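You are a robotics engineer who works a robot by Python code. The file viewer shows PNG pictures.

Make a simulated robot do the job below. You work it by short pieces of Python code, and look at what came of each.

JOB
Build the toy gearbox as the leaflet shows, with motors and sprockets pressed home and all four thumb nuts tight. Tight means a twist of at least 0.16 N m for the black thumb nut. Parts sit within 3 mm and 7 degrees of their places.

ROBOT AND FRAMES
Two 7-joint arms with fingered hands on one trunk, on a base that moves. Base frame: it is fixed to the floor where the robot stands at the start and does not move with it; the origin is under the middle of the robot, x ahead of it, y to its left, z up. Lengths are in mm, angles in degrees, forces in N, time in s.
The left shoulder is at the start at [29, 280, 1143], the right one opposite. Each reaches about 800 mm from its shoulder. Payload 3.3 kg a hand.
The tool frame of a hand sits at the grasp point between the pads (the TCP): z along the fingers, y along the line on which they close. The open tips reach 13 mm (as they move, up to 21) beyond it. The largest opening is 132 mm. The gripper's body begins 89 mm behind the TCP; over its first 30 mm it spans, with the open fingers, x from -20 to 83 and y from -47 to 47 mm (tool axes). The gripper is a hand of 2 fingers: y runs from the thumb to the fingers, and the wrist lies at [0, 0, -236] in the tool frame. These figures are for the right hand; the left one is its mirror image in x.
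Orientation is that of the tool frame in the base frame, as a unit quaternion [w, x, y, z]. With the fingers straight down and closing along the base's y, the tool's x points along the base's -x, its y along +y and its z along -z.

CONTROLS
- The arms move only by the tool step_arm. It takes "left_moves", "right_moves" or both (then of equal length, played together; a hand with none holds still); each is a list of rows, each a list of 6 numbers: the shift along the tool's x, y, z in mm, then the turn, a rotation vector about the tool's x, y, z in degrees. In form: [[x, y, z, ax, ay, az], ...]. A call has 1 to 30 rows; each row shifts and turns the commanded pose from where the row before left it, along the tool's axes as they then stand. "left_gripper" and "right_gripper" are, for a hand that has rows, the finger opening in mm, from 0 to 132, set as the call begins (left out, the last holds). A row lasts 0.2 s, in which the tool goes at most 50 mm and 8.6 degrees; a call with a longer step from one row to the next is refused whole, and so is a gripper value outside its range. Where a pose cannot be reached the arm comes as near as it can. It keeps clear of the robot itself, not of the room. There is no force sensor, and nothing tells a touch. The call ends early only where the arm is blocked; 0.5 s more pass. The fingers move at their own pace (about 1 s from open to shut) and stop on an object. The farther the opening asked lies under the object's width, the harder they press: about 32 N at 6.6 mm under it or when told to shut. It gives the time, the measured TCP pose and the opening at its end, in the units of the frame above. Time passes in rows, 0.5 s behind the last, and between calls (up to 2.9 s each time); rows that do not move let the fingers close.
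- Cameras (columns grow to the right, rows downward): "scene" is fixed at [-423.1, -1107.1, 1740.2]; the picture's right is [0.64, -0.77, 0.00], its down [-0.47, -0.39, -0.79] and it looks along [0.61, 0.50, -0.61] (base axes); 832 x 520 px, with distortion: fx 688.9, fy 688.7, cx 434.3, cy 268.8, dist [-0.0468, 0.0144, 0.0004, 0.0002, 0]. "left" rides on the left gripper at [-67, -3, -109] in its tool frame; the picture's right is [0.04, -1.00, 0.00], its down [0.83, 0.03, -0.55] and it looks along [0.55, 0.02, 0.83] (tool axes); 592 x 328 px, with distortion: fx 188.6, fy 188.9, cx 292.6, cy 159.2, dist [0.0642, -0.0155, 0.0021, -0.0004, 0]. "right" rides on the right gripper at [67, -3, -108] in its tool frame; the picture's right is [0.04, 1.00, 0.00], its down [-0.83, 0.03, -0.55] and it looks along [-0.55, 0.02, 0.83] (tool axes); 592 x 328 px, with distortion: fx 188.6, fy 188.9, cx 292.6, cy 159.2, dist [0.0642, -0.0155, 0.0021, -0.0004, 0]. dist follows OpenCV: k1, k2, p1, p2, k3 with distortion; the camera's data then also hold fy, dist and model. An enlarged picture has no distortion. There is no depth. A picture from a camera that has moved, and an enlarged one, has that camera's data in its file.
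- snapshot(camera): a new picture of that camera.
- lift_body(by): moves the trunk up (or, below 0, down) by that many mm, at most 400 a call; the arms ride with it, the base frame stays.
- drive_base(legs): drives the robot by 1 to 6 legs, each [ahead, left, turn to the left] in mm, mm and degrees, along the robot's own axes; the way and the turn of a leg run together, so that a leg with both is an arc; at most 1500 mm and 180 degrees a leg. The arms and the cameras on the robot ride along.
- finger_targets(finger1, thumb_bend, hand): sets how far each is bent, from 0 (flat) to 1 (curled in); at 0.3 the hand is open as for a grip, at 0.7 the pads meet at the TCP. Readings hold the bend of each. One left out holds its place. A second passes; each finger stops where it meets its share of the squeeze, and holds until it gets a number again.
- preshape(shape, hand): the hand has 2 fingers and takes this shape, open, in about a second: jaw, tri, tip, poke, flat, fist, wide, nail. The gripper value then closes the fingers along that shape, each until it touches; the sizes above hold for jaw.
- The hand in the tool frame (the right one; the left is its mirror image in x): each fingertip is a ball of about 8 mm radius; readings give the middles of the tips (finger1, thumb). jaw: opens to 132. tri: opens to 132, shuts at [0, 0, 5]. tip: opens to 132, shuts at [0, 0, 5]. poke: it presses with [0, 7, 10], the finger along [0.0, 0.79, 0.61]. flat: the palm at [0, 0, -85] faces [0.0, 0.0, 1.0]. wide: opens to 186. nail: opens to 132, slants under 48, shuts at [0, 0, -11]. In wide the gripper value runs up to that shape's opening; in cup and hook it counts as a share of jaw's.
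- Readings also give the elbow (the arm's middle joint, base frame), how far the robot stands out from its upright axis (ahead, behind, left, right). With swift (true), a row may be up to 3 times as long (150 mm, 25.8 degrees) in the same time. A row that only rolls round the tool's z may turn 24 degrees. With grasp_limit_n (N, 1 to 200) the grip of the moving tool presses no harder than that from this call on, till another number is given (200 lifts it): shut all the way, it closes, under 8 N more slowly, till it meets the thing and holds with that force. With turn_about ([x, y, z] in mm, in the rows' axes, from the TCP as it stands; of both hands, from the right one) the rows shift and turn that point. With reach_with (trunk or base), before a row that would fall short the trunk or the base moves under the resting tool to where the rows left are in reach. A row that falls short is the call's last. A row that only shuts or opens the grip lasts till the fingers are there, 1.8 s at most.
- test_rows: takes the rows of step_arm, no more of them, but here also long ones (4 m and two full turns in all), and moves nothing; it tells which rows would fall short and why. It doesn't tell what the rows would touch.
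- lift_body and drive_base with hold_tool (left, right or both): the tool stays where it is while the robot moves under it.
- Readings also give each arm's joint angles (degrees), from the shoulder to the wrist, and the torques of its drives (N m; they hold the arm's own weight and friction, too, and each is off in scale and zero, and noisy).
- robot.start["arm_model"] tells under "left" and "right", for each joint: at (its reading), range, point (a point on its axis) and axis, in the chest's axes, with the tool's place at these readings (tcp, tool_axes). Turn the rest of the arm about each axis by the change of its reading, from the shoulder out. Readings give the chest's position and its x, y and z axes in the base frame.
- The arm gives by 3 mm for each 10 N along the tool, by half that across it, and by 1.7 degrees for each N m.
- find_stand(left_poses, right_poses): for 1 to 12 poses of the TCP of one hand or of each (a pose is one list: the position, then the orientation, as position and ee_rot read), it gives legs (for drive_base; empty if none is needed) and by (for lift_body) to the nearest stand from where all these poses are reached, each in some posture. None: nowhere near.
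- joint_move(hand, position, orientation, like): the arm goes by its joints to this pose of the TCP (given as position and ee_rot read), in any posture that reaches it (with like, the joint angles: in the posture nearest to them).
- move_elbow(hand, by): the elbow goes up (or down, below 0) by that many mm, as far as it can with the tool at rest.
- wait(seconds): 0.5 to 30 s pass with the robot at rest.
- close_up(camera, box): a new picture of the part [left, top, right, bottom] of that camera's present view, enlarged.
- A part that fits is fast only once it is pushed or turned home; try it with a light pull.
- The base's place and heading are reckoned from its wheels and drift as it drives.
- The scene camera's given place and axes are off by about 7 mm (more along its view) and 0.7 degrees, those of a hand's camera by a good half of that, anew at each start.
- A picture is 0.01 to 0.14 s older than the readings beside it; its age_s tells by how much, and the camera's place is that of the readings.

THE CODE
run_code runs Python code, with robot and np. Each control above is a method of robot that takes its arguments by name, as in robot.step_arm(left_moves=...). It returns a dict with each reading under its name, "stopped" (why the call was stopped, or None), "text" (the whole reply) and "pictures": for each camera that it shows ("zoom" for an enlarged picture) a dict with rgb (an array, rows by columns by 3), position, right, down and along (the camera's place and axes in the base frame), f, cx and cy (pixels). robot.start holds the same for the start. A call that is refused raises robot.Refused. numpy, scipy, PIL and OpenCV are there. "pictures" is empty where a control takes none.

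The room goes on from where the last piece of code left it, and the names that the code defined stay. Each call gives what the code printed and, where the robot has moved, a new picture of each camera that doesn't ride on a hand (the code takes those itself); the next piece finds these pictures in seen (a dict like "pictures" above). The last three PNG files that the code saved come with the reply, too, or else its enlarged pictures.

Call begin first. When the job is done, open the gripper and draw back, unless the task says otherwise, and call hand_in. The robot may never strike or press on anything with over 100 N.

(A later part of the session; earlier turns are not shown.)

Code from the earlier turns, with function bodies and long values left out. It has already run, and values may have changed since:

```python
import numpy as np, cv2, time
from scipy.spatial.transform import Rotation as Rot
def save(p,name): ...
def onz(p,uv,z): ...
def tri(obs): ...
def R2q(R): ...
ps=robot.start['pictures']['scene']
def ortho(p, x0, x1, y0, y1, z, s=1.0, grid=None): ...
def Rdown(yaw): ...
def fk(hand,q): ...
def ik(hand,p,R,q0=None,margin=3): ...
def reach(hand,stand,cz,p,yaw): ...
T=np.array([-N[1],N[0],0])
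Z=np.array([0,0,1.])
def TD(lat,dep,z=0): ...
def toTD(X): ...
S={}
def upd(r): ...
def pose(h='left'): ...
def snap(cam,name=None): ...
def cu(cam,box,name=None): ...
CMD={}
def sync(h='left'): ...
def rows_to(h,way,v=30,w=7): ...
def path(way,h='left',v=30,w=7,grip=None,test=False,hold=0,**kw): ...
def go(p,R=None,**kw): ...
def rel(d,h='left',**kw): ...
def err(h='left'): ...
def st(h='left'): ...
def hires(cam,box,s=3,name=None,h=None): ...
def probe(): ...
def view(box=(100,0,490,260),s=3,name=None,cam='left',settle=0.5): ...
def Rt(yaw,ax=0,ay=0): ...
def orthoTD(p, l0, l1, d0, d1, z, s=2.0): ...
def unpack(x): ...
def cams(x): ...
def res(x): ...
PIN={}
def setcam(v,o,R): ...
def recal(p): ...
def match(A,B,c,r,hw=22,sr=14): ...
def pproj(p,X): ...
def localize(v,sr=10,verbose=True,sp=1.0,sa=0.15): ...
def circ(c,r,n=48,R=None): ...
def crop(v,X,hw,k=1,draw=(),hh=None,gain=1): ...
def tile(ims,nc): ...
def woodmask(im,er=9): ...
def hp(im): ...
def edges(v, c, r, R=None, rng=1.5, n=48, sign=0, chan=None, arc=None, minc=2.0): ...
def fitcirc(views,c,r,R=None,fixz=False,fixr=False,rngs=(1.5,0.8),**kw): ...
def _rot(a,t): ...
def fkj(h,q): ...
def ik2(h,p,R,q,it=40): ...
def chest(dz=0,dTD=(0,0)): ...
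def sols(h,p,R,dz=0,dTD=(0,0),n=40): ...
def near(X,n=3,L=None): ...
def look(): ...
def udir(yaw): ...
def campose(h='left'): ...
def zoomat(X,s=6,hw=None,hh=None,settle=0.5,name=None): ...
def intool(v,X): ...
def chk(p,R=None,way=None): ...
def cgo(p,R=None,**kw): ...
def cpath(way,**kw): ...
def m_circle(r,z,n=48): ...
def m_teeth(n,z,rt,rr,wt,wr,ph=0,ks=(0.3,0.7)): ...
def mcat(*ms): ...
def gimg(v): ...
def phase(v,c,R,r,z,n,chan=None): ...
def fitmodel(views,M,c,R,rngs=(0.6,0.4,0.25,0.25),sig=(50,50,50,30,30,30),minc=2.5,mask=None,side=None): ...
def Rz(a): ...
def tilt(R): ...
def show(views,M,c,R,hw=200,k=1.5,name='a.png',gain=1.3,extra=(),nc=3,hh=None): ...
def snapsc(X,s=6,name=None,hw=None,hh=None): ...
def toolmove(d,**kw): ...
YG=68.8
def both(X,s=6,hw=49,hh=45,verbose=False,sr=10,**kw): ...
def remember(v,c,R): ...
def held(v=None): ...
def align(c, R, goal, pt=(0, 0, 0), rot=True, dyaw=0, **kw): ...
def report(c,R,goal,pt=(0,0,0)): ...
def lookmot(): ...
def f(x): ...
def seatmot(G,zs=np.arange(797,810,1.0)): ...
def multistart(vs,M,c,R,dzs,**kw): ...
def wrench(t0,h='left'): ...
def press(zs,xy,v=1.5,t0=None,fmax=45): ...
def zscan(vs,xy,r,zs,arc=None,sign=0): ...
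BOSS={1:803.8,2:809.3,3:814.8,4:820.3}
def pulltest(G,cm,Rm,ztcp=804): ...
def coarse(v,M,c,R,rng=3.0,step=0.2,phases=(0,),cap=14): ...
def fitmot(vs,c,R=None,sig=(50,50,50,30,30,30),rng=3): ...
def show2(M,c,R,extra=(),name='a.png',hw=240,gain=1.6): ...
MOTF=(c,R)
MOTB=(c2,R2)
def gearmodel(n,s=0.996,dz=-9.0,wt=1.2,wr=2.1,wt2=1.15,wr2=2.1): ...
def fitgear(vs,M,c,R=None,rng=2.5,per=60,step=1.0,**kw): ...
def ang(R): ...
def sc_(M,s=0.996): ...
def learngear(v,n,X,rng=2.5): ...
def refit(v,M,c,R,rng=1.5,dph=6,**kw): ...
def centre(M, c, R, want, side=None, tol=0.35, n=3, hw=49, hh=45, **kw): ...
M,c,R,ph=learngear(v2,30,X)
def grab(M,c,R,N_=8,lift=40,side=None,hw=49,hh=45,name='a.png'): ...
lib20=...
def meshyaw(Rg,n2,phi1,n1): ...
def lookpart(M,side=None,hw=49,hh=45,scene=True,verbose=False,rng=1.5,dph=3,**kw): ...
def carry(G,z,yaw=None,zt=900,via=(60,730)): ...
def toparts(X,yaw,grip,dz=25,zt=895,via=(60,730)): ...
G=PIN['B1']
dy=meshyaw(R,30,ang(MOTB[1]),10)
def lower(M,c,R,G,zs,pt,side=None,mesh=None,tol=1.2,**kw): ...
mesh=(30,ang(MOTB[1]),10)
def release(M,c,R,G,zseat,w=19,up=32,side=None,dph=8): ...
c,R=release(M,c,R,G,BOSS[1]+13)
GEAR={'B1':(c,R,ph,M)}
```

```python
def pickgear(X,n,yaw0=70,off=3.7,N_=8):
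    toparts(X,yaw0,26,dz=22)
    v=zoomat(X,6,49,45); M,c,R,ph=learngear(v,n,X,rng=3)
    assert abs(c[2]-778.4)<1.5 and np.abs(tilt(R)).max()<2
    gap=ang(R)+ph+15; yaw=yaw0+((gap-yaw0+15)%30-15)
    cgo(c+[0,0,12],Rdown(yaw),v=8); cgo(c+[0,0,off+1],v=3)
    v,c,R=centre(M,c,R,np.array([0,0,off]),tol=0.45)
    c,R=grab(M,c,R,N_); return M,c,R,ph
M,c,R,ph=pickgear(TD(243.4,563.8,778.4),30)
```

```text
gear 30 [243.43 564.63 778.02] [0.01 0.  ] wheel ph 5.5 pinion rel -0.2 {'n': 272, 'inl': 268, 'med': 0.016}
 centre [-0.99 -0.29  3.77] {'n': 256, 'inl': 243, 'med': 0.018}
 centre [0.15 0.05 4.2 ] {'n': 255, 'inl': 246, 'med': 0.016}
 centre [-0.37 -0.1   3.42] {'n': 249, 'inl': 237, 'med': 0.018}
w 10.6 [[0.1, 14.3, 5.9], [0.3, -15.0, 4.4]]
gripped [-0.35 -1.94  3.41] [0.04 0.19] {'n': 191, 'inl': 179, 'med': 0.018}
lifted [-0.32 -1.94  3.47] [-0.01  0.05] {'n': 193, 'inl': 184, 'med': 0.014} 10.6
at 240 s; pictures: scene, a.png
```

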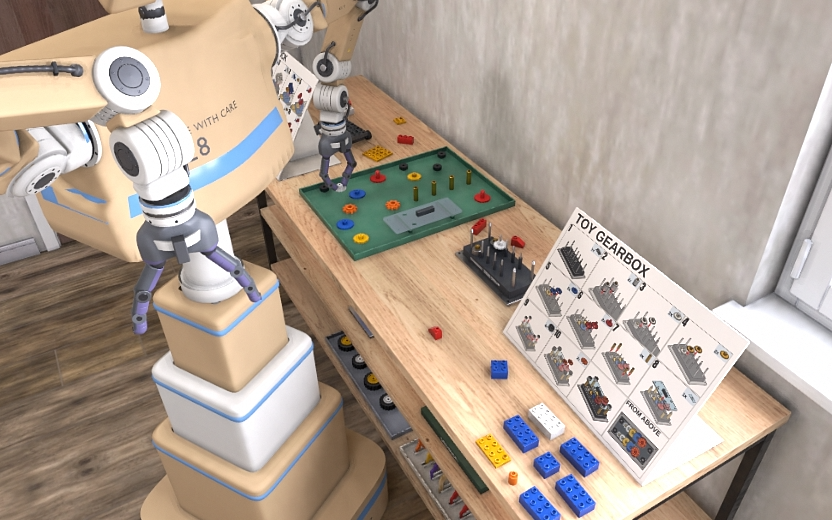

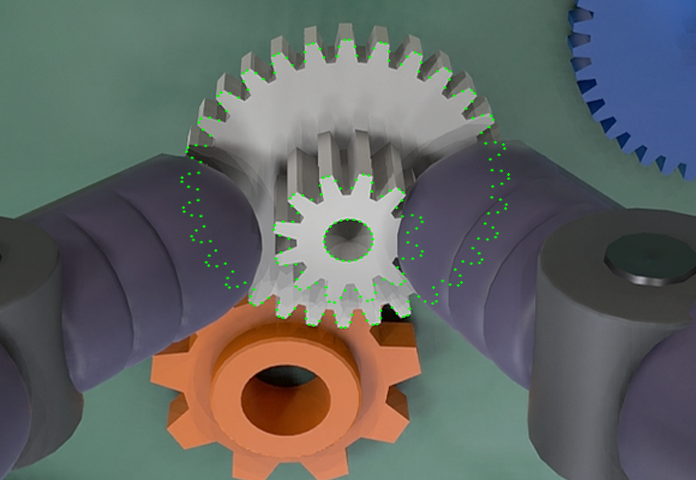

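```python
def placegear(M,key,k,mesh,ztopprev,H=13):
    G=PIN[key]; pt=(0,0,-H); carry(G,G[2]+H+S['held'][0][2]+8)
    c,R=lookpart(M); report(c,R,G,pt); dy=meshyaw(R,*mesh); print('dyaw',dy); assert np.abs(tilt(R)).max()<8
    align(c,R,G+[0,0,2],pt,dyaw=dy,v=4)
    for it in range(3):
        c,R=lookpart(M); d=report(c,R,G,pt)
        if np.hypot(*d[:2])<0.5 and np.abs(tilt(R)).max()<1: break
        align(c,R,G+[0,0,2],pt,v=4)
    else: show2(M,c,R); raise RuntimeError('no align')
    show2(M,c,R,[circ(G,0.92,8)],name='b.png')
    zs=[G[2]-4]+([ztopprev+1.7] if ztopprev+1.7<G[2]-6 else [])+[BOSS[k]+1.3]
    c,R=lower(M,c,R,G,zs,pt,mesh=mesh)
    return release(M,c,R,G,BOSS[k]+H,up=max(16,849-CMD['left'][0][2]))
c,R=placegear(M,'F1',1,(30,ang(MOTF[1]),10),809.9); GEAR['F1']=(c,R,ph,M)
```

```text
{'n': 48, 'inl': 27, 'med': 0.085} in tool [-1.3  -2.34  1.51] tp-cmd [-1.35 -0.58  0.12]
part-goal lat -0.43 dep 2.61 z 10.11 tilt [ 1.42 -3.63]
dyaw 1.048832505469477
{'n': 45, 'inl': 23, 'med': 0.111} in tool [-2.43 -1.03  0.92] tp-cmd [-1.6  -0.07  0.01]
part-goal lat 1.07 dep -1.21 z 2.60 tilt [-0.87  2.05]
{'n': 62, 'inl': 33, 'med': 0.106} in tool [-1.58 -2.46  1.03] tp-cmd [-1.59 -0.24 -0.08]
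part-goal lat -1.22 dep 0.61 z 1.77 tilt [1.62 2.83]
{'n': 55, 'inl': 29, 'med': 0.088} in tool [-2.16 -2.53  0.31] tp-cmd [-1.81 -0.32  0.41]
part-goal lat 0.39 dep -0.63 z 3.23 tilt [-0.26  2.66]
Traceback (most recent call last):
  File "code60", line 15, in <module>
    c,R=placegear(M,'F1',1,(30,ang(MOTF[1]),10),809.9); GEAR['F1']=(c,R,ph,M)
        ~~~~~~~~~^^^^^^^^^^^^^^^^^^^^^^^^^^^^^^^^^^^^^
  File "code60", line 10, in placegear
    else: show2(M,c,R); raise RuntimeError('no align')
                        ^^^^^^^^^^^^^^^^^^^^^^^^^^^^^^
RuntimeError: no align
at 252 s; pictures: scene, a.png
```

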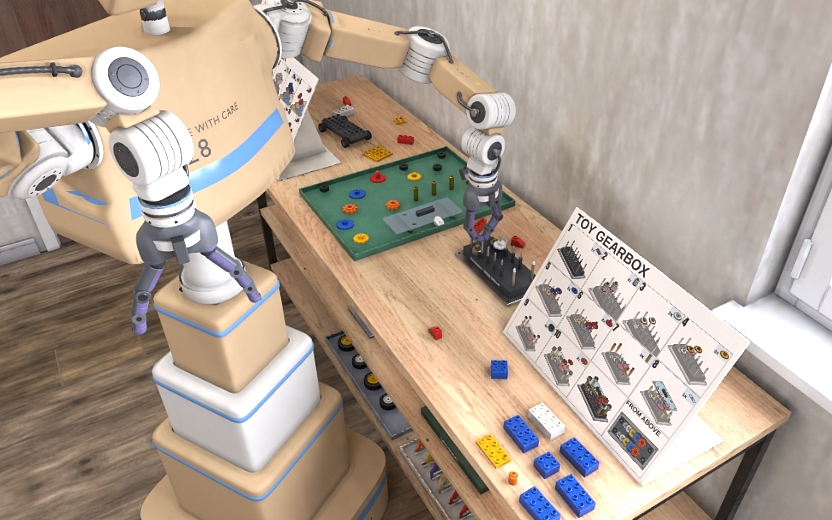

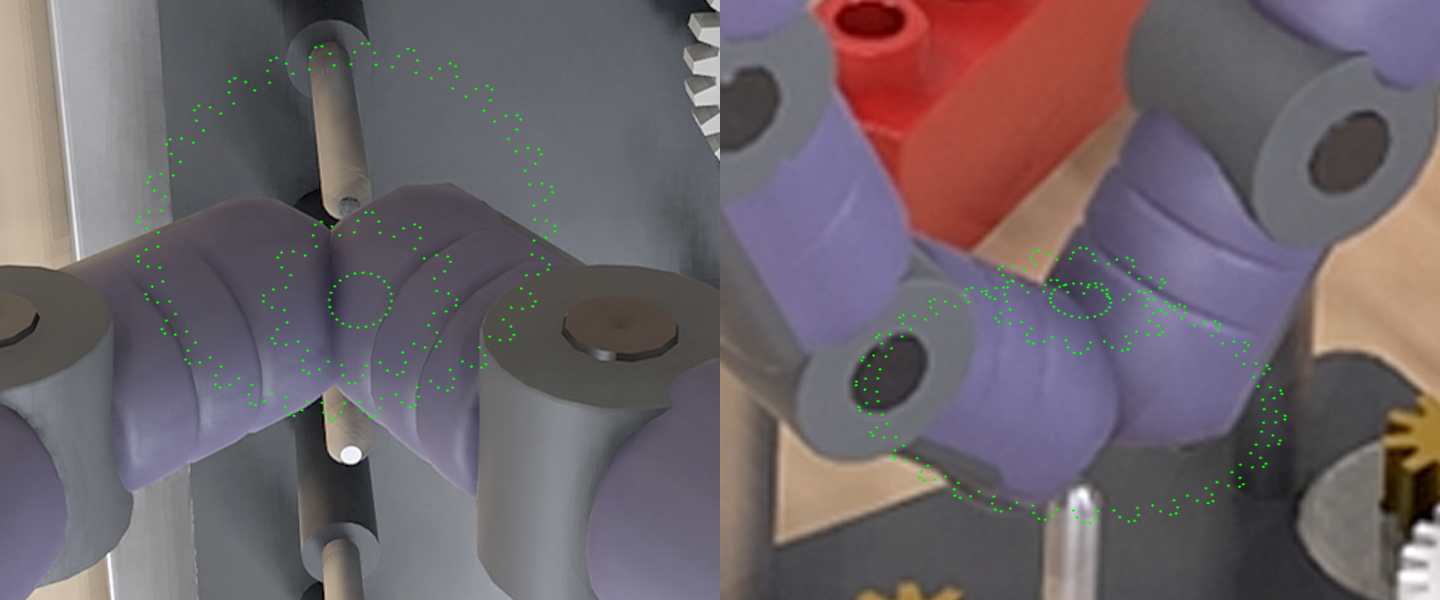

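```python
print(S['left_grip_width'])
X=onz(ps,(438,221),785); print(toTD(X))
p,R=CMD['left']
cpath([(np.r_[p[:2],890],Rdown(YG)),(TD(0,730,880),Rdown(70))],grip=90)
snapsc(X,name='b.png')
v1=view((170,0,420,170),4,'a.png')
```

```text
0.0
[ 28.66 708.95 785.  ]
at 254 s; pictures: scene, b.png, a.png
```

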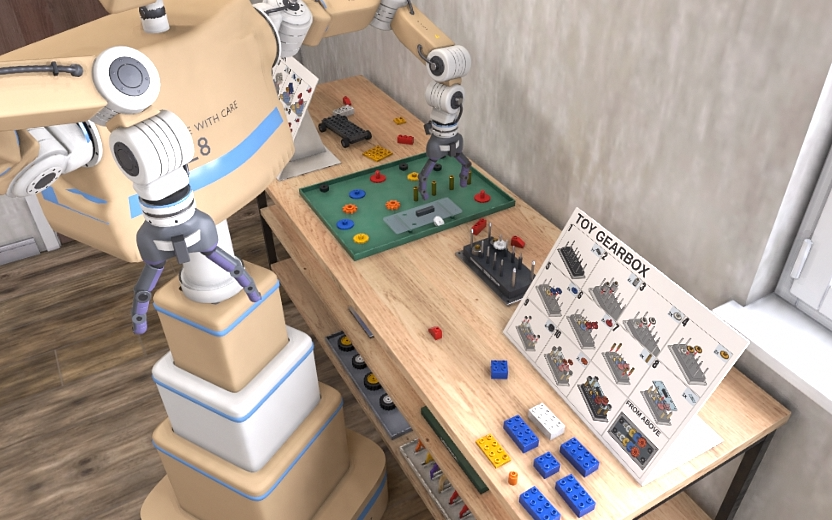

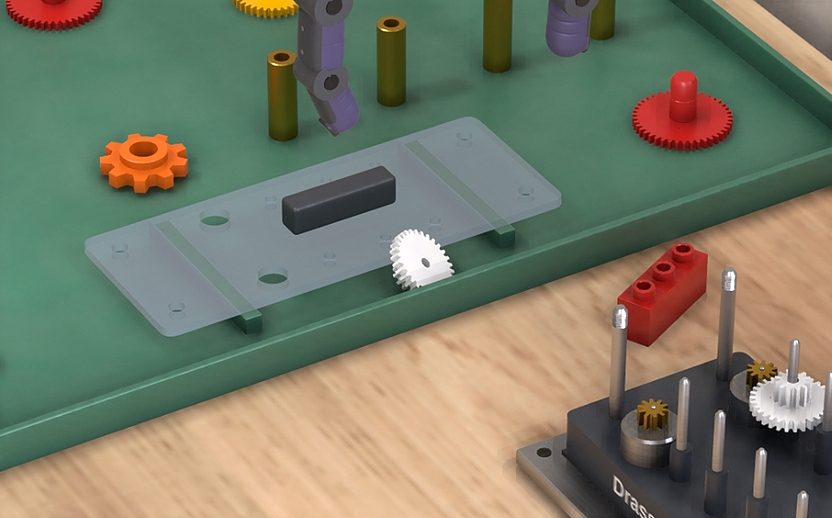

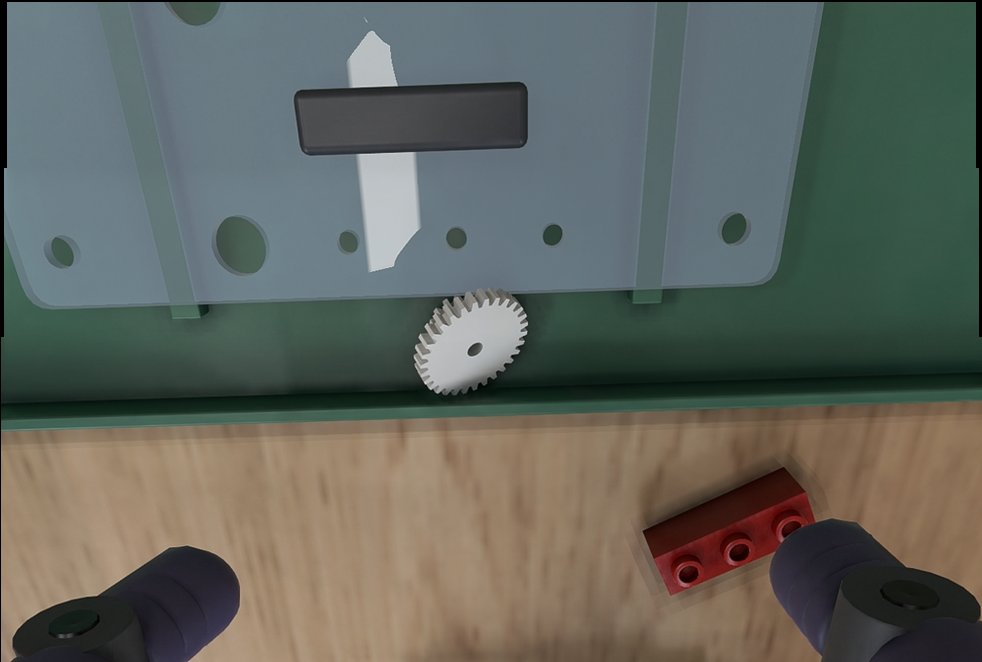

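```python
X0=onz(v1,(474,349),777); print(toTD(X0))
vs=[]
for yaw in (70,130,10):
    cgo(X0+[0,0,60]-10*udir(yaw),Rdown(yaw)); vs.append(zoomat(X0,6,49,45))
save(tile([crop(v,X0,200,1.2) for v in vs],3),'a.png')
```

```text
[ 11.68 725.98 777.  ]
at 263 s; pictures: scene, a.png
```

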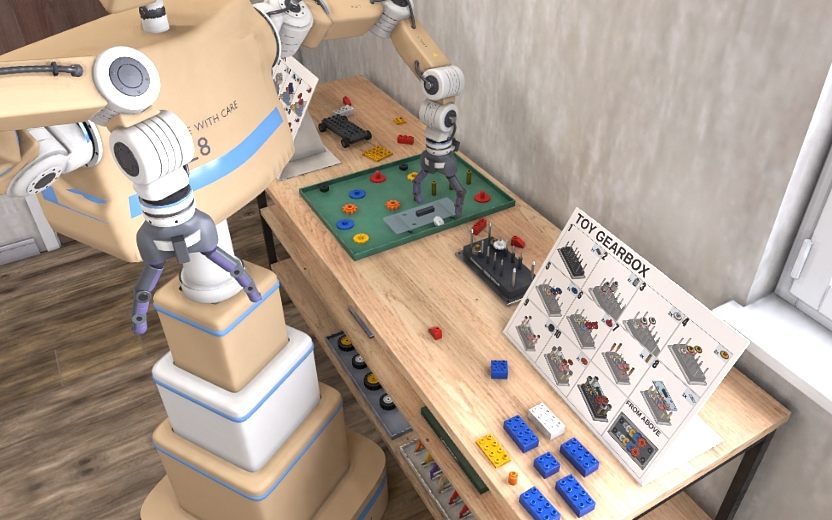

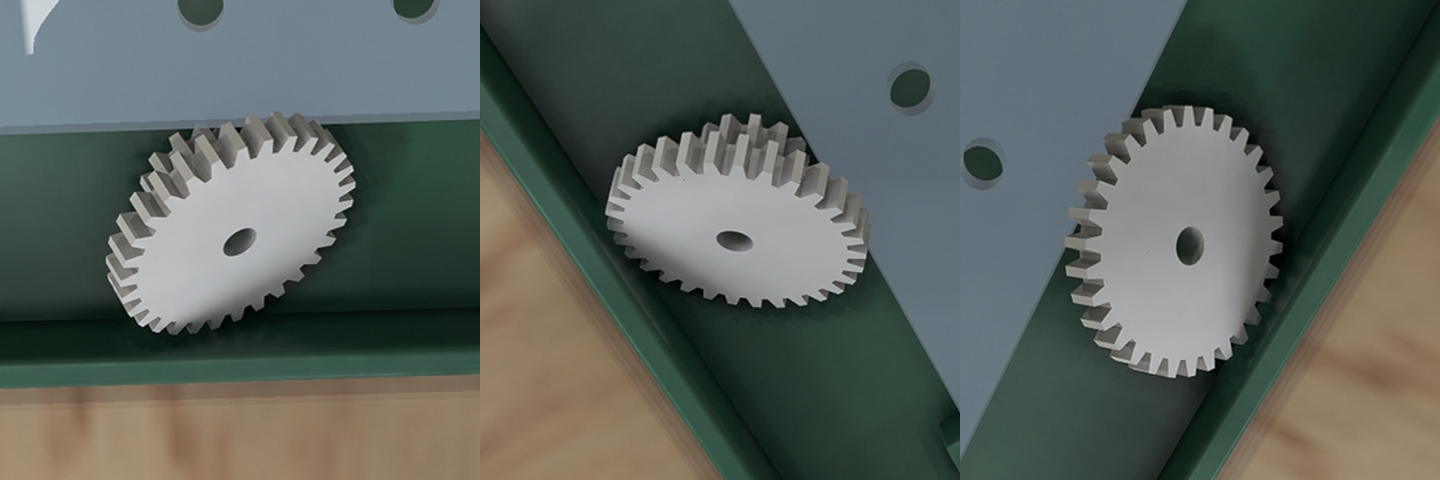

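```python
cs=[crop(v,X0,200,1.2) for v in vs]
Xc,e=tri([(cs[0],(239,242)),(cs[1],(735-480,241)),(cs[2],(1190-960,245))]); print(toTD(Xc),e)
MB=sc_(mcat(m_circle(2.25,0,24),m_teeth(30,0,16,13.75,1.15,2.1,0)))
best=None
for az in range(95,140,5):
  for tl in (40,45,50):
    Rg=Rz(az)@Rot.from_euler('y',-tl,degrees=True).as_matrix()
    c_,R_=coarse(vs[2],MB,Xc,Rg,0.5,0.25,phases=np.arange(0,12,1.5))
    c_,R_,i=fitmodel([vs[2]],MB,c_,R_,rngs=(0.6,0.4))
    if best is None or i['inl']>best[2]['inl']: best=(c_,R_,i)
cG,RG,i=fitmodel(vs,MB,best[0],best[1]); nG=RG[:,2]; print(toTD(cG),toTD(nG),i,'tilt',np.degrees(np.arccos(nG[2])),'high side az',np.degrees(np.arctan2(-nG[1],-nG[0])))
for v in vs: 
    r_=fitmodel([v],MB,cG,RG); print(toTD(r_[0]),toTD(r_[1][:,2]),r_[2])
show(vs,MB,cG,RG,hw=200,k=1.2)
print('cover hole',toTD(tri([(cs[0],(416,2)),(cs[1],(910-480,85))])[0]),toTD(tri([(cs[0],(201,10)),(cs[2],(982-960,163))])[0]))
x=fitcirc(vs+[v1],onz(v1,(456,238),774),2.6,sign=1,rngs=(1,.6,.4)); print(toTD(x[0]),x[1:])
print('cover edge',toTD(onz(cs[0],(100,131),773)),'rim',toTD(onz(cs[0],(240,356),776)),toTD(onz(cs[0],(240,381),776)))
```

```text
[ 13.25 725.94 781.17] [0.44 0.53 0.2 ]
[ 12.9  725.59 779.71] [-0.52  0.44  0.74] {'n': 412, 'inl': 252, 'med': 0.05} tilt 42.677124555999264 high side az 110.5484059183173
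[ 11.77 725.9  777.98] [-0.51  0.44  0.74] {'n': 199, 'inl': 192, 'med': 0.013}
[ 13.42 726.37 779.21] [-0.51  0.44  0.74] {'n': 194, 'inl': 191, 'med': 0.011}
[ 12.84 725.49 779.36] [-0.51  0.44  0.74] {'n': 201, 'inl': 193, 'med': 0.015}
cover hole [ 34.17 745.86 720.55] [ 38.52 723.11 779.86]
[ 38.27 722.83 776.5 ] (np.float64(2.344172712153814), np.float64(0.10722640997047406), 144)
cover edge [ 24.24 709.99 773.  ] rim [ -3.63 725.34 776.  ] [ -7.05 725.19 776.  ]
at 263 s; pictures: a.png
```

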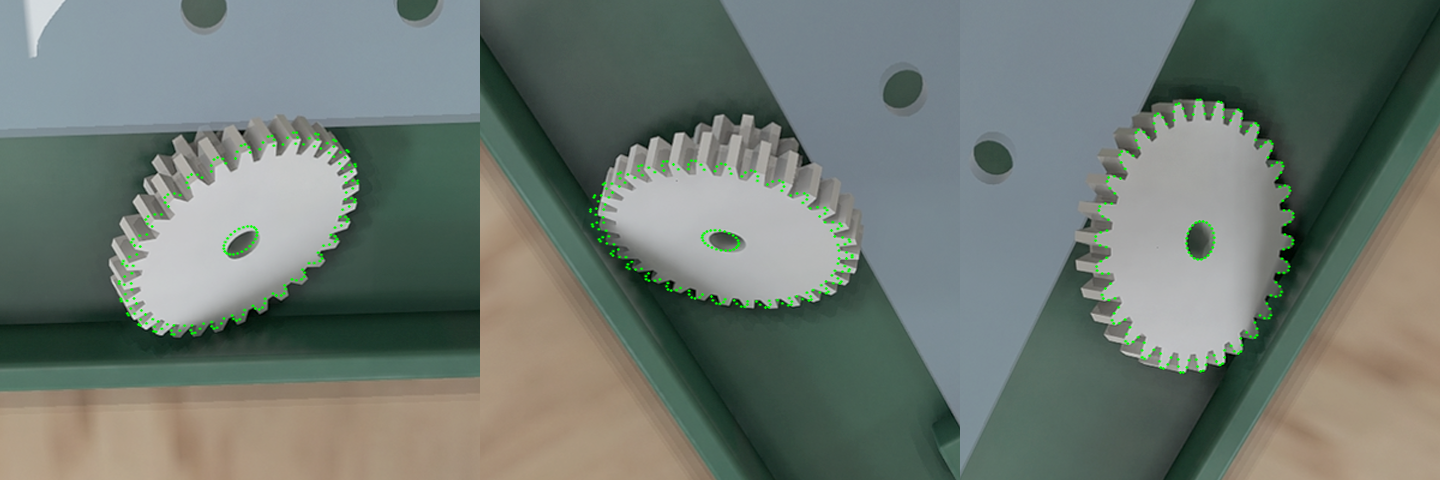

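```python
uG=(PIN['PF1']+PIN['PB1']-PIN['PF0']-PIN['PB0'])/2; uG[2]=0; LG=np.linalg.norm(uG); uG/=LG; CG=(PIN['PF1']+PIN['PB1']+PIN['PF0']+PIN['PB0'])/4; print(LG,np.degrees(np.arctan2(uG[1],uG[0])))
vG=np.cross(Z,uG)
for k in PIN: print(k,np.round([(PIN[k]-CG)@uG,(PIN[k]-CG)@vG],2),end='; ')
def covermodel(rp=3.4,rs=2.35,rb=7.0):
    ms=[]
    for u,r in ((-83.6,rp),(-38.8,rs),(-14.9,rs),(12.0,rs),(38.85,rb),(83.6,rp)):
        for vv in (-24.9,24.9):
            P,Tn=m_circle(r,0,20 if r<5 else 36); ms.append((P+[u,vv,0],Tn))
    return mcat(*ms)
XC=TD(63.2,707.9,776.5); RC=Rz(160.2+0.9)
cgo(XC+[0,0,90]+TD(0,-45),Rdown(-19),grip=90); va=view((130,0,460,200),4)
cgo(XC+[0,0,60]+TD(0,25),Rdown(-19)); vb=view((130,0,460,230),4)
print()
for v in (va,vb):
    for u,r0 in ((-83.6,3.4),(-14.9,2.35),(38.85,7),(83.6,3.4)):
        x=fitcirc([v],XC+RC@[u,24.9,0],r0,fixz=True,rngs=(1.2,.6,.3),minc=1); print(u,RC.T@(x[0]-XC),'%.2f %.2f'%x[1:3],x[3])
save(va,'a.png'); save(vb,'b.png')
```

```text
167.2571686512941 -111.19410641865214
PF0 [-83.63 -24.91]; PB0 [-83.63  24.91]; F1 [-38.8  -24.91]; F2 [-14.9  -24.91]; F3 [ 11.96 -24.91]; F4 [ 38.84 -24.91]; B1 [-38.82  24.9 ]; B2 [-14.86  24.89]; B3 [12.05 24.88]; B4 [38.92 24.87]; PF1 [ 83.66 -24.86]; PB1 [83.59 24.86]; MF [-58.73 -24.91]; MB [-58.73  24.87]; 
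Traceback (most recent call last):
  File "code64", line 17, in <module>
    x=fitcirc([v],XC+RC@[u,24.9,0],r0,fixz=True,rngs=(1.2,.6,.3),minc=1); print(u,RC.T@(x[0]-XC),'%.2f %.2f'%x[1:3],x[3])
ValueError: need at least one array to concatenate
at 266 s; pictures: scene, 1022_zoom.png, 1023_zoom.png, 1024_zoom.png
```

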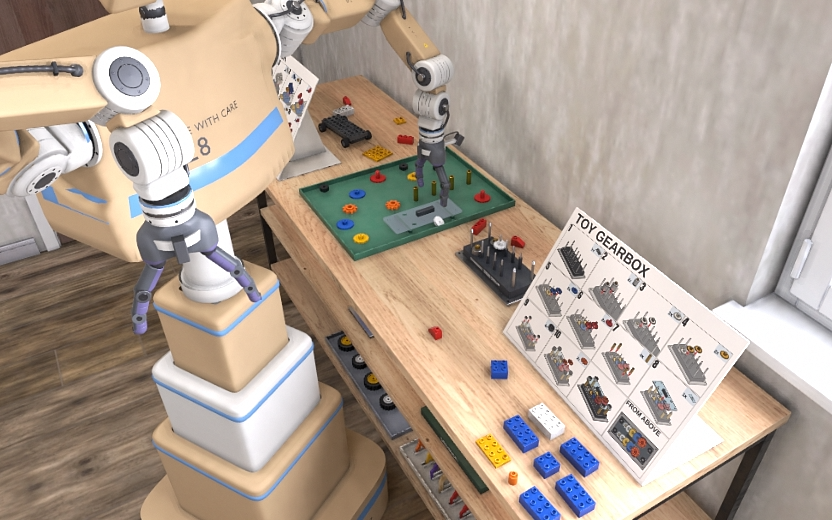

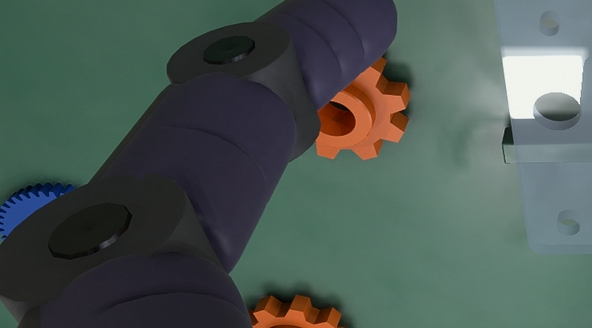

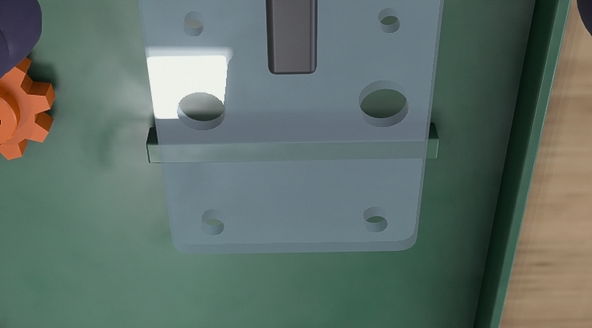

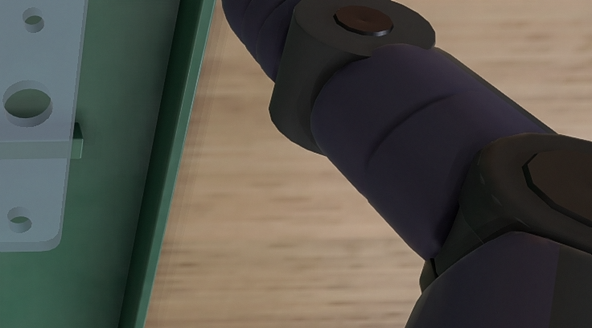

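```python
for u,r0 in ((-83.6,3.4),(-38.8,2.35),(-14.9,2.35),(38.85,7),(83.6,3.4)):
  for vv in (24.9,-24.9):
    try: x=fitcirc([vb],XC+RC@[u,vv,0],r0,fixz=True,rngs=(1.2,.6,.3),minc=1); print(u,RC.T@(x[0]-XC),'%.2f %.2f'%x[1:3],x[3])
    except Exception as e: pass
MC=covermodel()
cC,RC2=coarse(vb,MC,XC,RC,2,0.2,phases=np.arange(-2,2.1,0.25)); cC,RC2,i=fitmodel([vb],MC,cC,RC2,minc=1); print(toTD(cC),tilt(RC2),ang(RC2),i)
save(crop(vb,cC,330,1.4,[MC[0]@RC2.T+cC],hh=470,gain=1.2),'b.png'); save(crop(va,(640,400),330,1.4,[MC[0]@RC2.T+cC],hh=400,gain=1.2),'a.png')
```

```text
-83.6 [-82.35  25.86   0.  ] 3.30 0.07 48
-83.6 [-83.89 -23.39   0.  ] 3.31 0.07 48
-38.8 [-37.95  24.51   0.  ] 1.99 0.09 48
-38.8 [-39.48 -24.81   0.  ] 2.00 0.09 48
-14.9 [-15.13  23.48   0.  ] 2.50 0.02 48
-14.9 [-14.88 -25.91   0.  ] 2.56 0.02 47
38.85 [39.34 23.46  0.  ] 6.72 0.05 17
38.85 [ 38.76 -26.06   0.  ] 6.70 0.05 19
83.6 [84.13 23.8   0.  ] 3.28 0.02 13
83.6 [ 85.72 -21.3    0.  ] 6.37 0.01 14
[ 64.55 707.28 776.52] [-0.03  0.45] 159.3154169069799 {'n': 250, 'inl': 104, 'med': 0.167}
at 266 s; pictures: b.png, a.png
```

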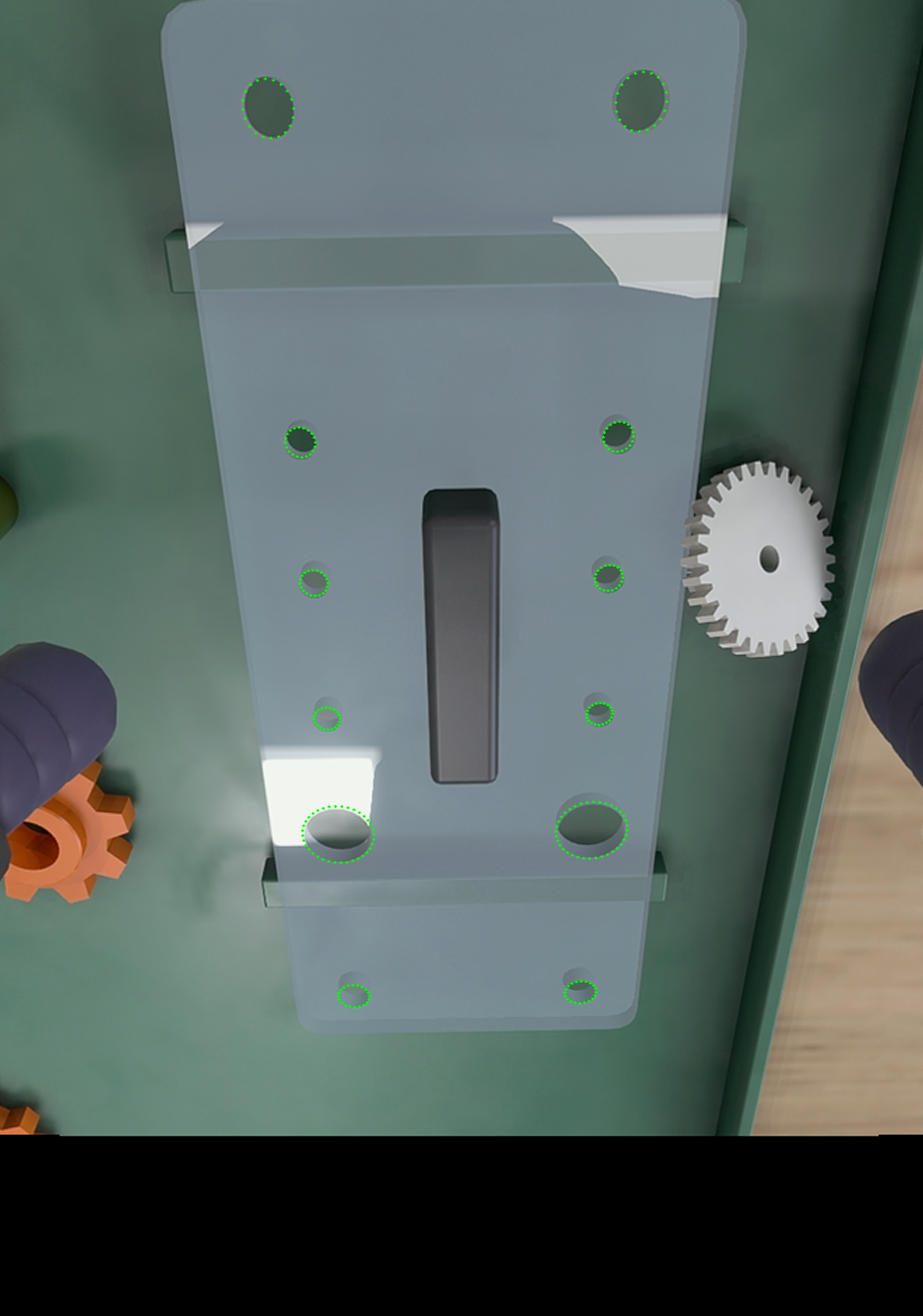

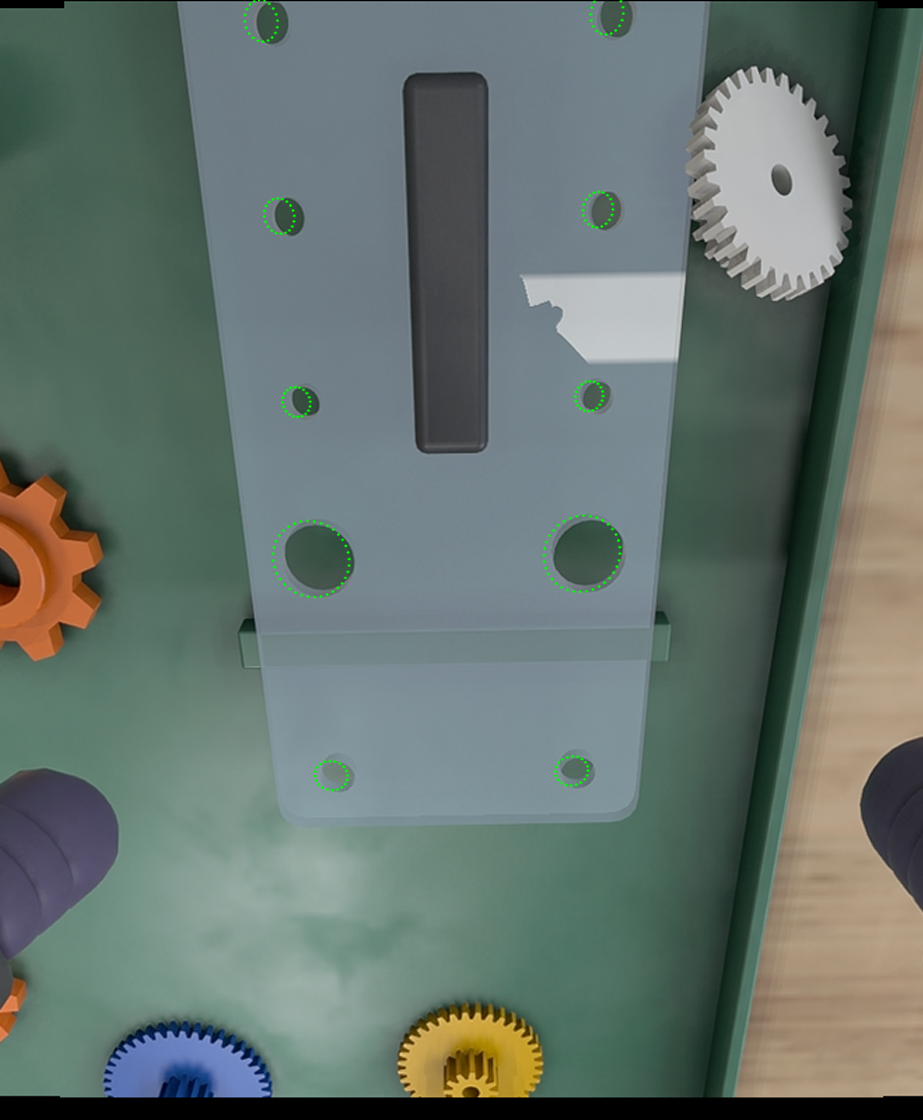

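```python
cb=crop(vb,cC,330,1.4,hh=470); ca=crop(va,(640,400),330,1.4,hh=400)
for a,b in (((446,78),(461,527)),((452,447),(463,779))):
    X,e=tri([(ca,a),(cb,b)]); print(RC2.T@(X-cC),e)
for uv in ((423,530),(499,530),(461,489),(161,35),(746,30),(460,1030)): print(RC2.T@(onz(cb,uv,cC[2]+(12 if 520<uv[1]<540 else 0))-cC))
```

```text
[-30.64   0.82  15.99] [0.79 0.79]
[17.36  0.64 12.41] [0.84 0.84]
[-28.77  -5.73  12.22]
[-28.56   5.83  12.23]
[-30.85   0.22   0.24]
[-91.93 -37.6    0.7 ]
[-91.31  37.7    0.73]
[95.91 -1.63 -0.75]
at 266 s; pictures: none, as the robot has not moved
```

```python
yawC=ang(RC2)-180; P=cC+RC2@[-2,0,0]+TD(-0.5,0)
cgo(P+[0,0,35],Rdown(yawC),grip=30); cgo(P+[0,0,14.2],v=5)
v=view((200,0,400,230),4); c_,R_=coarse(v,MC,cC,RC2,2,0.2,phases=np.arange(-1,1.1,0.25)); c_,R_,i=fitmodel([v],MC,c_,R_,minc=1); print(intool(v,c_),tilt(R_),i); st()
save(crop(v,c_,400,1,[MC[0]@R_.T+c_],hh=420,gain=1.2),'a.png')
```

```text
[ 2.16  1.34 14.27] [-0.06  0.45] {'n': 189, 'inl': 75, 'med': 0.182}
left p [ 688.  -180.7  791.2] TD [ 63.03 708.54 791.2 ] yaw -20.8 err [-1.04 -0.68  0.5   0.02  0.11 -0.16] w 30.2 q [41.2, 82.6, -95.8, 94.1, -35.5, -8.9, -114.1] chz 1312.4 t 269.0
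at 269 s; pictures: scene, a.png
```

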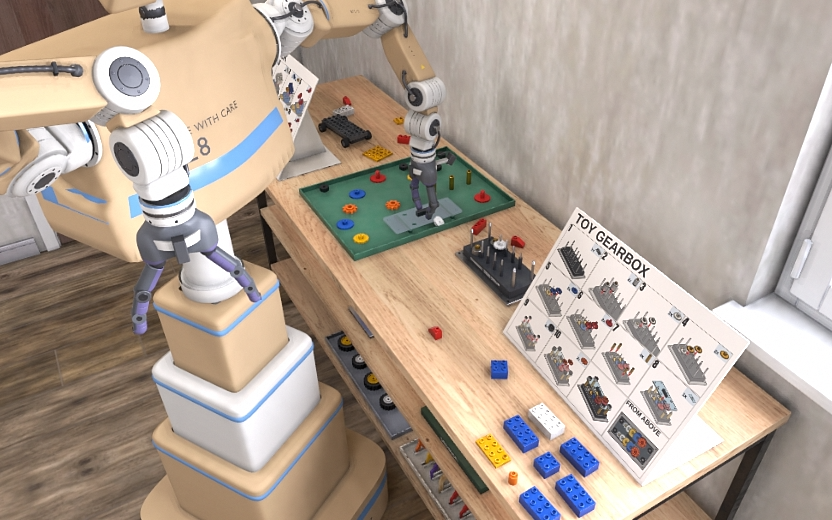

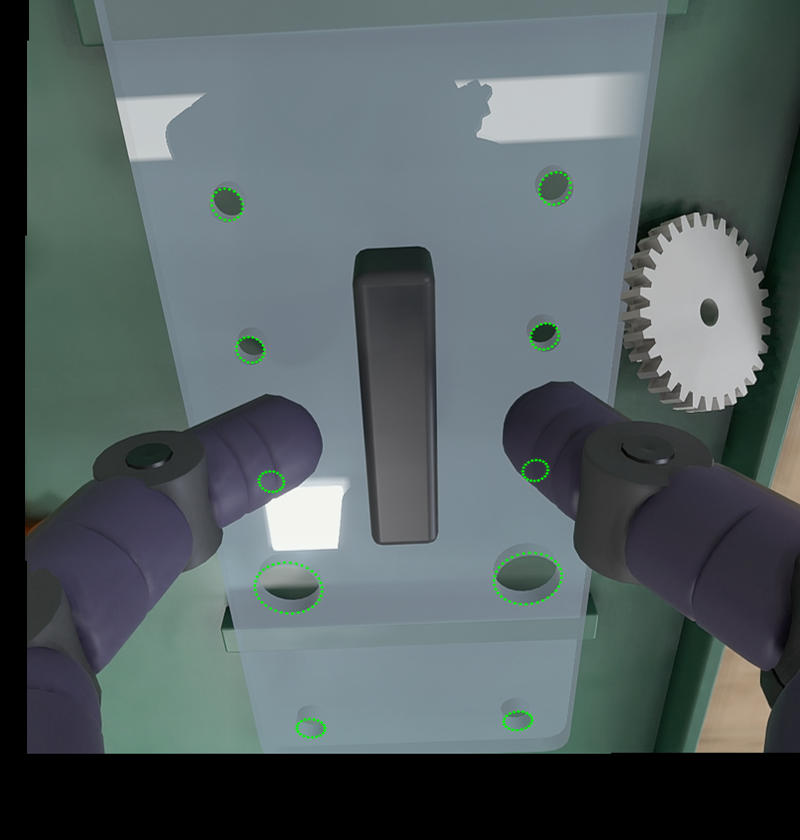

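```python
toolmove([0,1.3,0]); toolmove([0,0,0],grip=0,grasp_limit_n=20); print(S['left_grip_width'],S['left_fingertips'])
rel([0,0,1.5],v=1); rel(TD(20,0),v=3)
v=view((200,0,400,230),4); c_,R_=coarse(v,MC,cC+TD(20,0,1),RC2,3,0.2,phases=np.arange(-3,3.1,0.25)); c_,R_,i=fitmodel([v],MC,c_,R_,minc=1); print(intool(v,c_),toTD(c_),tilt(R_),ang(R_),i)
save(crop(v,c_,400,1,[MC[0]@R_.T+c_],hh=420,gain=1.2),'a.png')
rel([0,0,-1.7],v=1); toolmove([0,0,0],grip=30); rel([0,0,50],v=10); XC=c_.copy(); XC[2]=776.5; RC=Rz(ang(R_))
snapsc(cG,name='b.png')
```

```text
15.9 [[-0.1, 16.0, 4.6], [-0.3, -16.1, 5.1]]
[ 1.8   0.57 14.76] [ 85.31 708.04 776.98] [-3.82  0.28] 159.22141817104648 {'n': 147, 'inl': 60, 'med': 0.186}
at 277 s; pictures: scene, a.png, b.png
```

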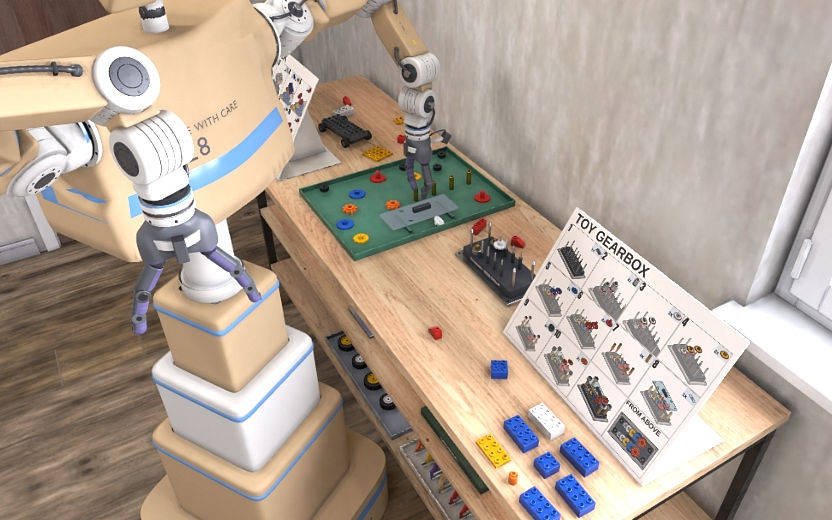

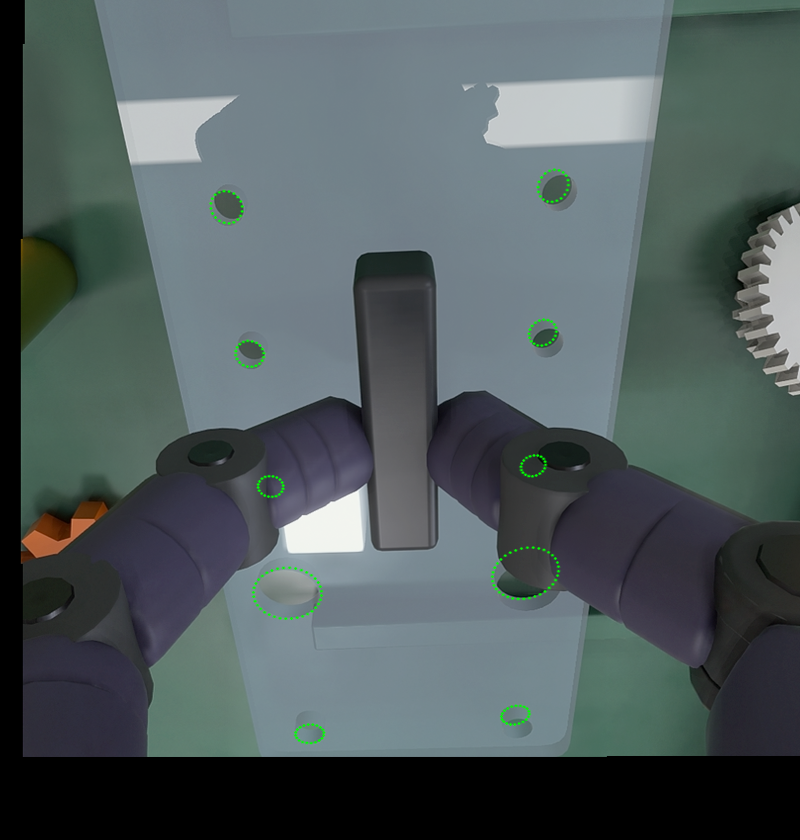

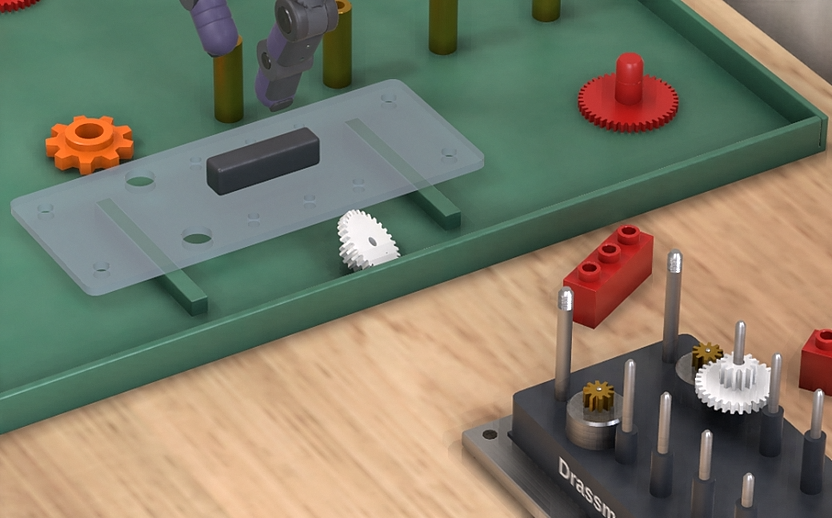

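```python
def fittilted(v,Xc,azs,tls=(43,)):
    best=None
    for az in azs:
        for tl in tls:
            Rg=Rz(az)@Rot.from_euler('y',-tl,degrees=True).as_matrix()
            c_,R_=coarse(v,MB,Xc,Rg,3,0.3,phases=np.arange(0,12,2))
            try: c_,R_,i=fitmodel([v],MB,c_,R_,rngs=(0.6,0.4))
            except Exception: continue
            if best is None or i['inl']>best[2]['inl']: best=(c_,R_,i)
    c_,R_,i=fitmodel([v],MB,best[0],best[1]); n=R_[:,2]
    print(toTD(c_),toTD(n),i,'tilt %.1f high az %.1f'%(np.degrees(np.arccos(n[2])),np.degrees(np.arctan2(-n[1],-n[0])))); return c_,R_
cgo(cG+[0,0,55],Rdown(10),grip=60); v=zoomat(cG,6,49,45)
cG,RG=fittilted(v,cG,range(100,150,6)); show([v],MB,cG,RG,hw=290,hh=230,k=1.2)
```

```text
[ 15.23 727.17 779.17] [-0.43  0.52  0.74] {'n': 199, 'inl': 191, 'med': 0.013} tilt 42.6 high az 121.0
at 279 s; pictures: scene, a.png
```

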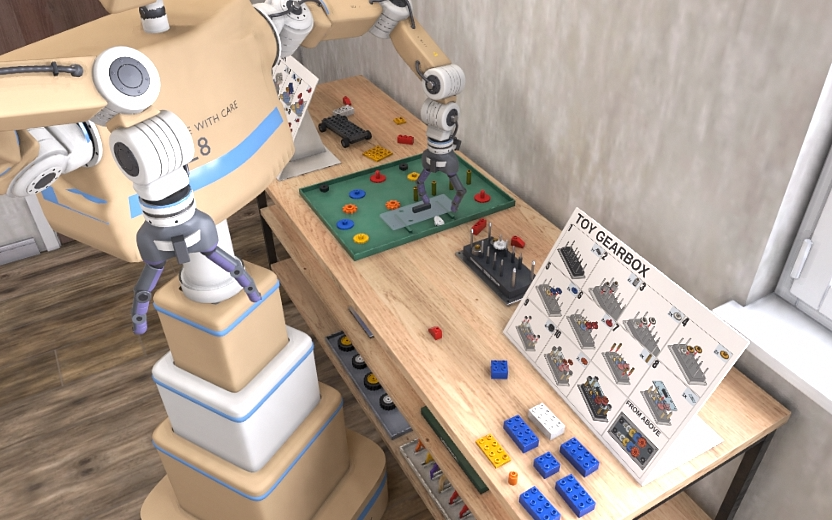

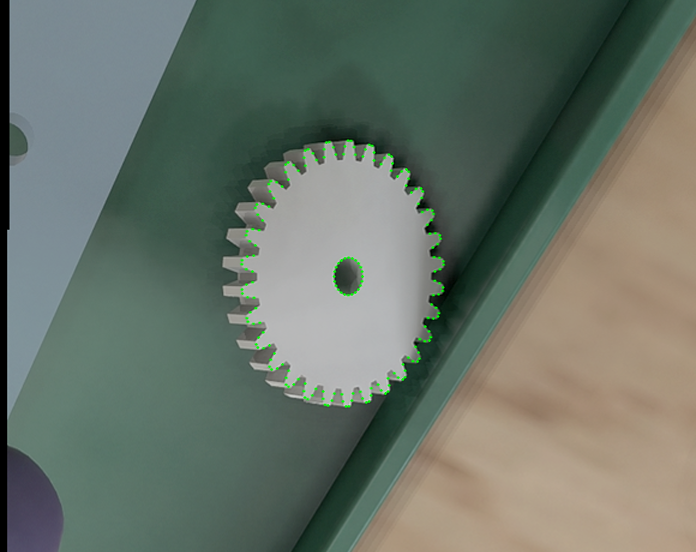

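```python
def rimpose(cG,RG,psi=15,s=3,ay=18):
    n=RG[:,2]; m=cG-2*n; h=np.cross(n,Z); h/=np.linalg.norm(h); h*=np.sign(h@T); u=np.cross(n,h); u*=np.sign(u[2])
    ps_=np.radians(psi); d=-np.cos(ps_)*h+np.sin(ps_)*u; o=m+s*(np.cos(ps_)*u+np.sin(ps_)*h)
    zt=-Z+d*d[2]; zt/=np.linalg.norm(zt); Rr=np.array([np.cross(d,zt),d,zt]).T@Rot.from_euler('y',ay,degrees=True).as_matrix()
    return o-4.7*Rr[:,2],Rr,o
Pp,Rp,o=rimpose(cG,RG)
for sg in (1,-1): print([toTD(Pp+Rp@[0,sg*y,z]) for y,z in ((26.5,4.7),(22.3,4.7),(41,-15),(58,-45))])
print('camera corner',toTD(Pp+Rp@[-83,0,-89]))
way=[(Pp+[0,0,55],Rdown(125)),(Pp-25*Rp[:,2],Rp),(Pp,Rp),(Pp+[0,0,45],Rp)]
print(path(way,test=True))
for td,yaw in (((-120,600),-80),((-120,610),-60),((-100,600),-100),((-120,630),-40)):
    Pl=TD(*td,775); w2=way+[(TD(-60,620,830),Rdown(60)),(TD(-80,610,830),Rdown(-10)),(Pl+[0,0,45],Rdown(yaw)),(Pl+[0,0,30],Rt(yaw,0,-65)),(Pl,Rt(yaw,0,-65))]
    print(td,yaw,path(w2,test=True)[:330])
```

```text
[array([  1.4 , 704.86, 784.3 ]), array([  4.04, 708.04, 783.56]), array([ -0.92, 692.5 , 805.28]), array([ -1.27, 677.55, 836.35])]
[array([ 34.67, 745.06, 775.02]), array([ 32.03, 741.87, 775.75]), array([ 50.55, 754.7 , 790.93]), array([ 71.55, 765.53, 816.04])]
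camera corner [108.23 664.72 842.14]
every row is in reach
left fingertips at the last pose, as now bent (base frame): [[653.0, -243.0, 829.0], [724.0, -217.0, 816.0]]
(-120, 600) -80 left hand would fall short: row 14, 15 (row 14: joint 3, 7 at its end (1 is at the shoulder); short by 8.0 mm and 35.0 degrees; another posture of the arm reaches the last pose; with reach_with the robot looks for a place from which the rows are in reach)
left fingertips at the last pose, as now bent (base frame): [[562.0, -316.
(-120, 610) -60 left hand would fall short: row 14, 15 (row 14: joint 3, 7 at its end (1 is at the shoulder); short by 6.0 mm and 28.0 degrees; another posture of the arm reaches the last pose; with reach_with the robot looks for a place from which the rows are in reach)
left fingertips at the last pose, as now bent (base frame): [[569.0, -306.
(-100, 600) -100 left hand would fall short: row 14, 15, 16 (row 14: joint 3, 7 at its end (1 is at the shoulder); short by 4.0 mm and 14.0 degrees; another posture of the arm reaches the last pose; with reach_with the robot looks for a place from which the rows are in reach)
left fingertips at the last pose, as now bent (base frame): [[567.0, -
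(-120, 630) -40 every row is in reach
left fingertips at the last pose, as now bent (base frame): [[580.0, -302.0, 771.0], [530.0, -360.0, 771.0]]
at 279 s; pictures: scene
```

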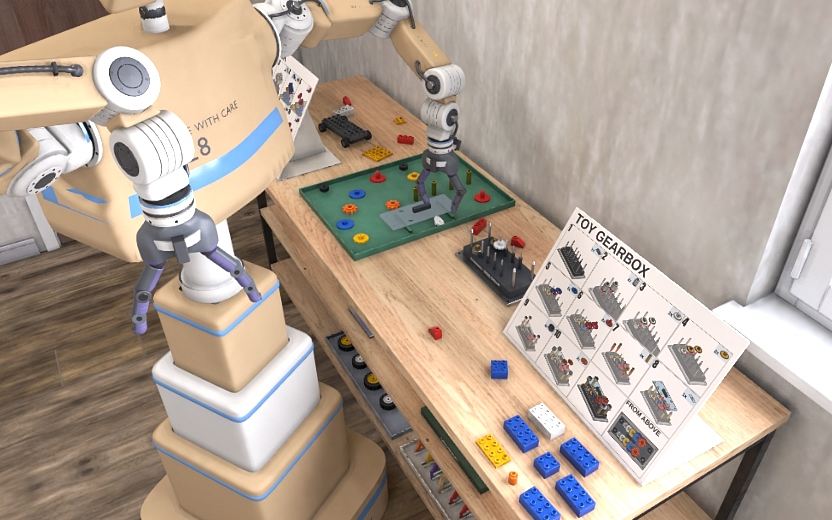

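```python
MB2=mcat(MB,(MB[0][24:]+[0,0,-4],MB[1][24:]))
Pp,Rp,o=rimpose(cG,RG)
cpath([(Pp+[0,0,55],Rdown(125)),(Pp-22*Rp[:,2],Rp)],grip=36)
def chkrim():
    global cG,RG
    v=zoomat(cG,6,49,45); sc=snapsc(cG)
    M_=(MB2[0],MB2[1]); c_,R_=coarse(v,M_,cG,RG,2,0.15); print('shift',toTD(c_-cG),'in tool',v['tR'].T@(c_-cG),'tp-cmd',v['tp']-CMD['left'][0])
    save(tile([crop(v,cG,240,1.5,[MB2[0]@RG.T+cG],hh=200),crop(sc,cG,72,5,[MB[0]@RG.T+cG],hh=60)],2),'a.png'); return v,c_
v,c_=chkrim(); st()
```

```text
shift [0.65 0.19 0.  ] in tool [-0.33 -0.55 -0.21] tp-cmd [ 0.2  -0.47 -0.46]
left p [ 690.1 -219.1  803.4] TD [ 27.62 723.52 803.4 ] yaw 112.9 err [ 0.51  0.23 -1.26 -0.07 -0.05 -0.21] w 34.7 q [21.7, 88.1, -89.1, 95.6, -2.6, -1.0, 12.3] chz 1311.2 t 283.7
at 284 s; pictures: scene, a.png
```

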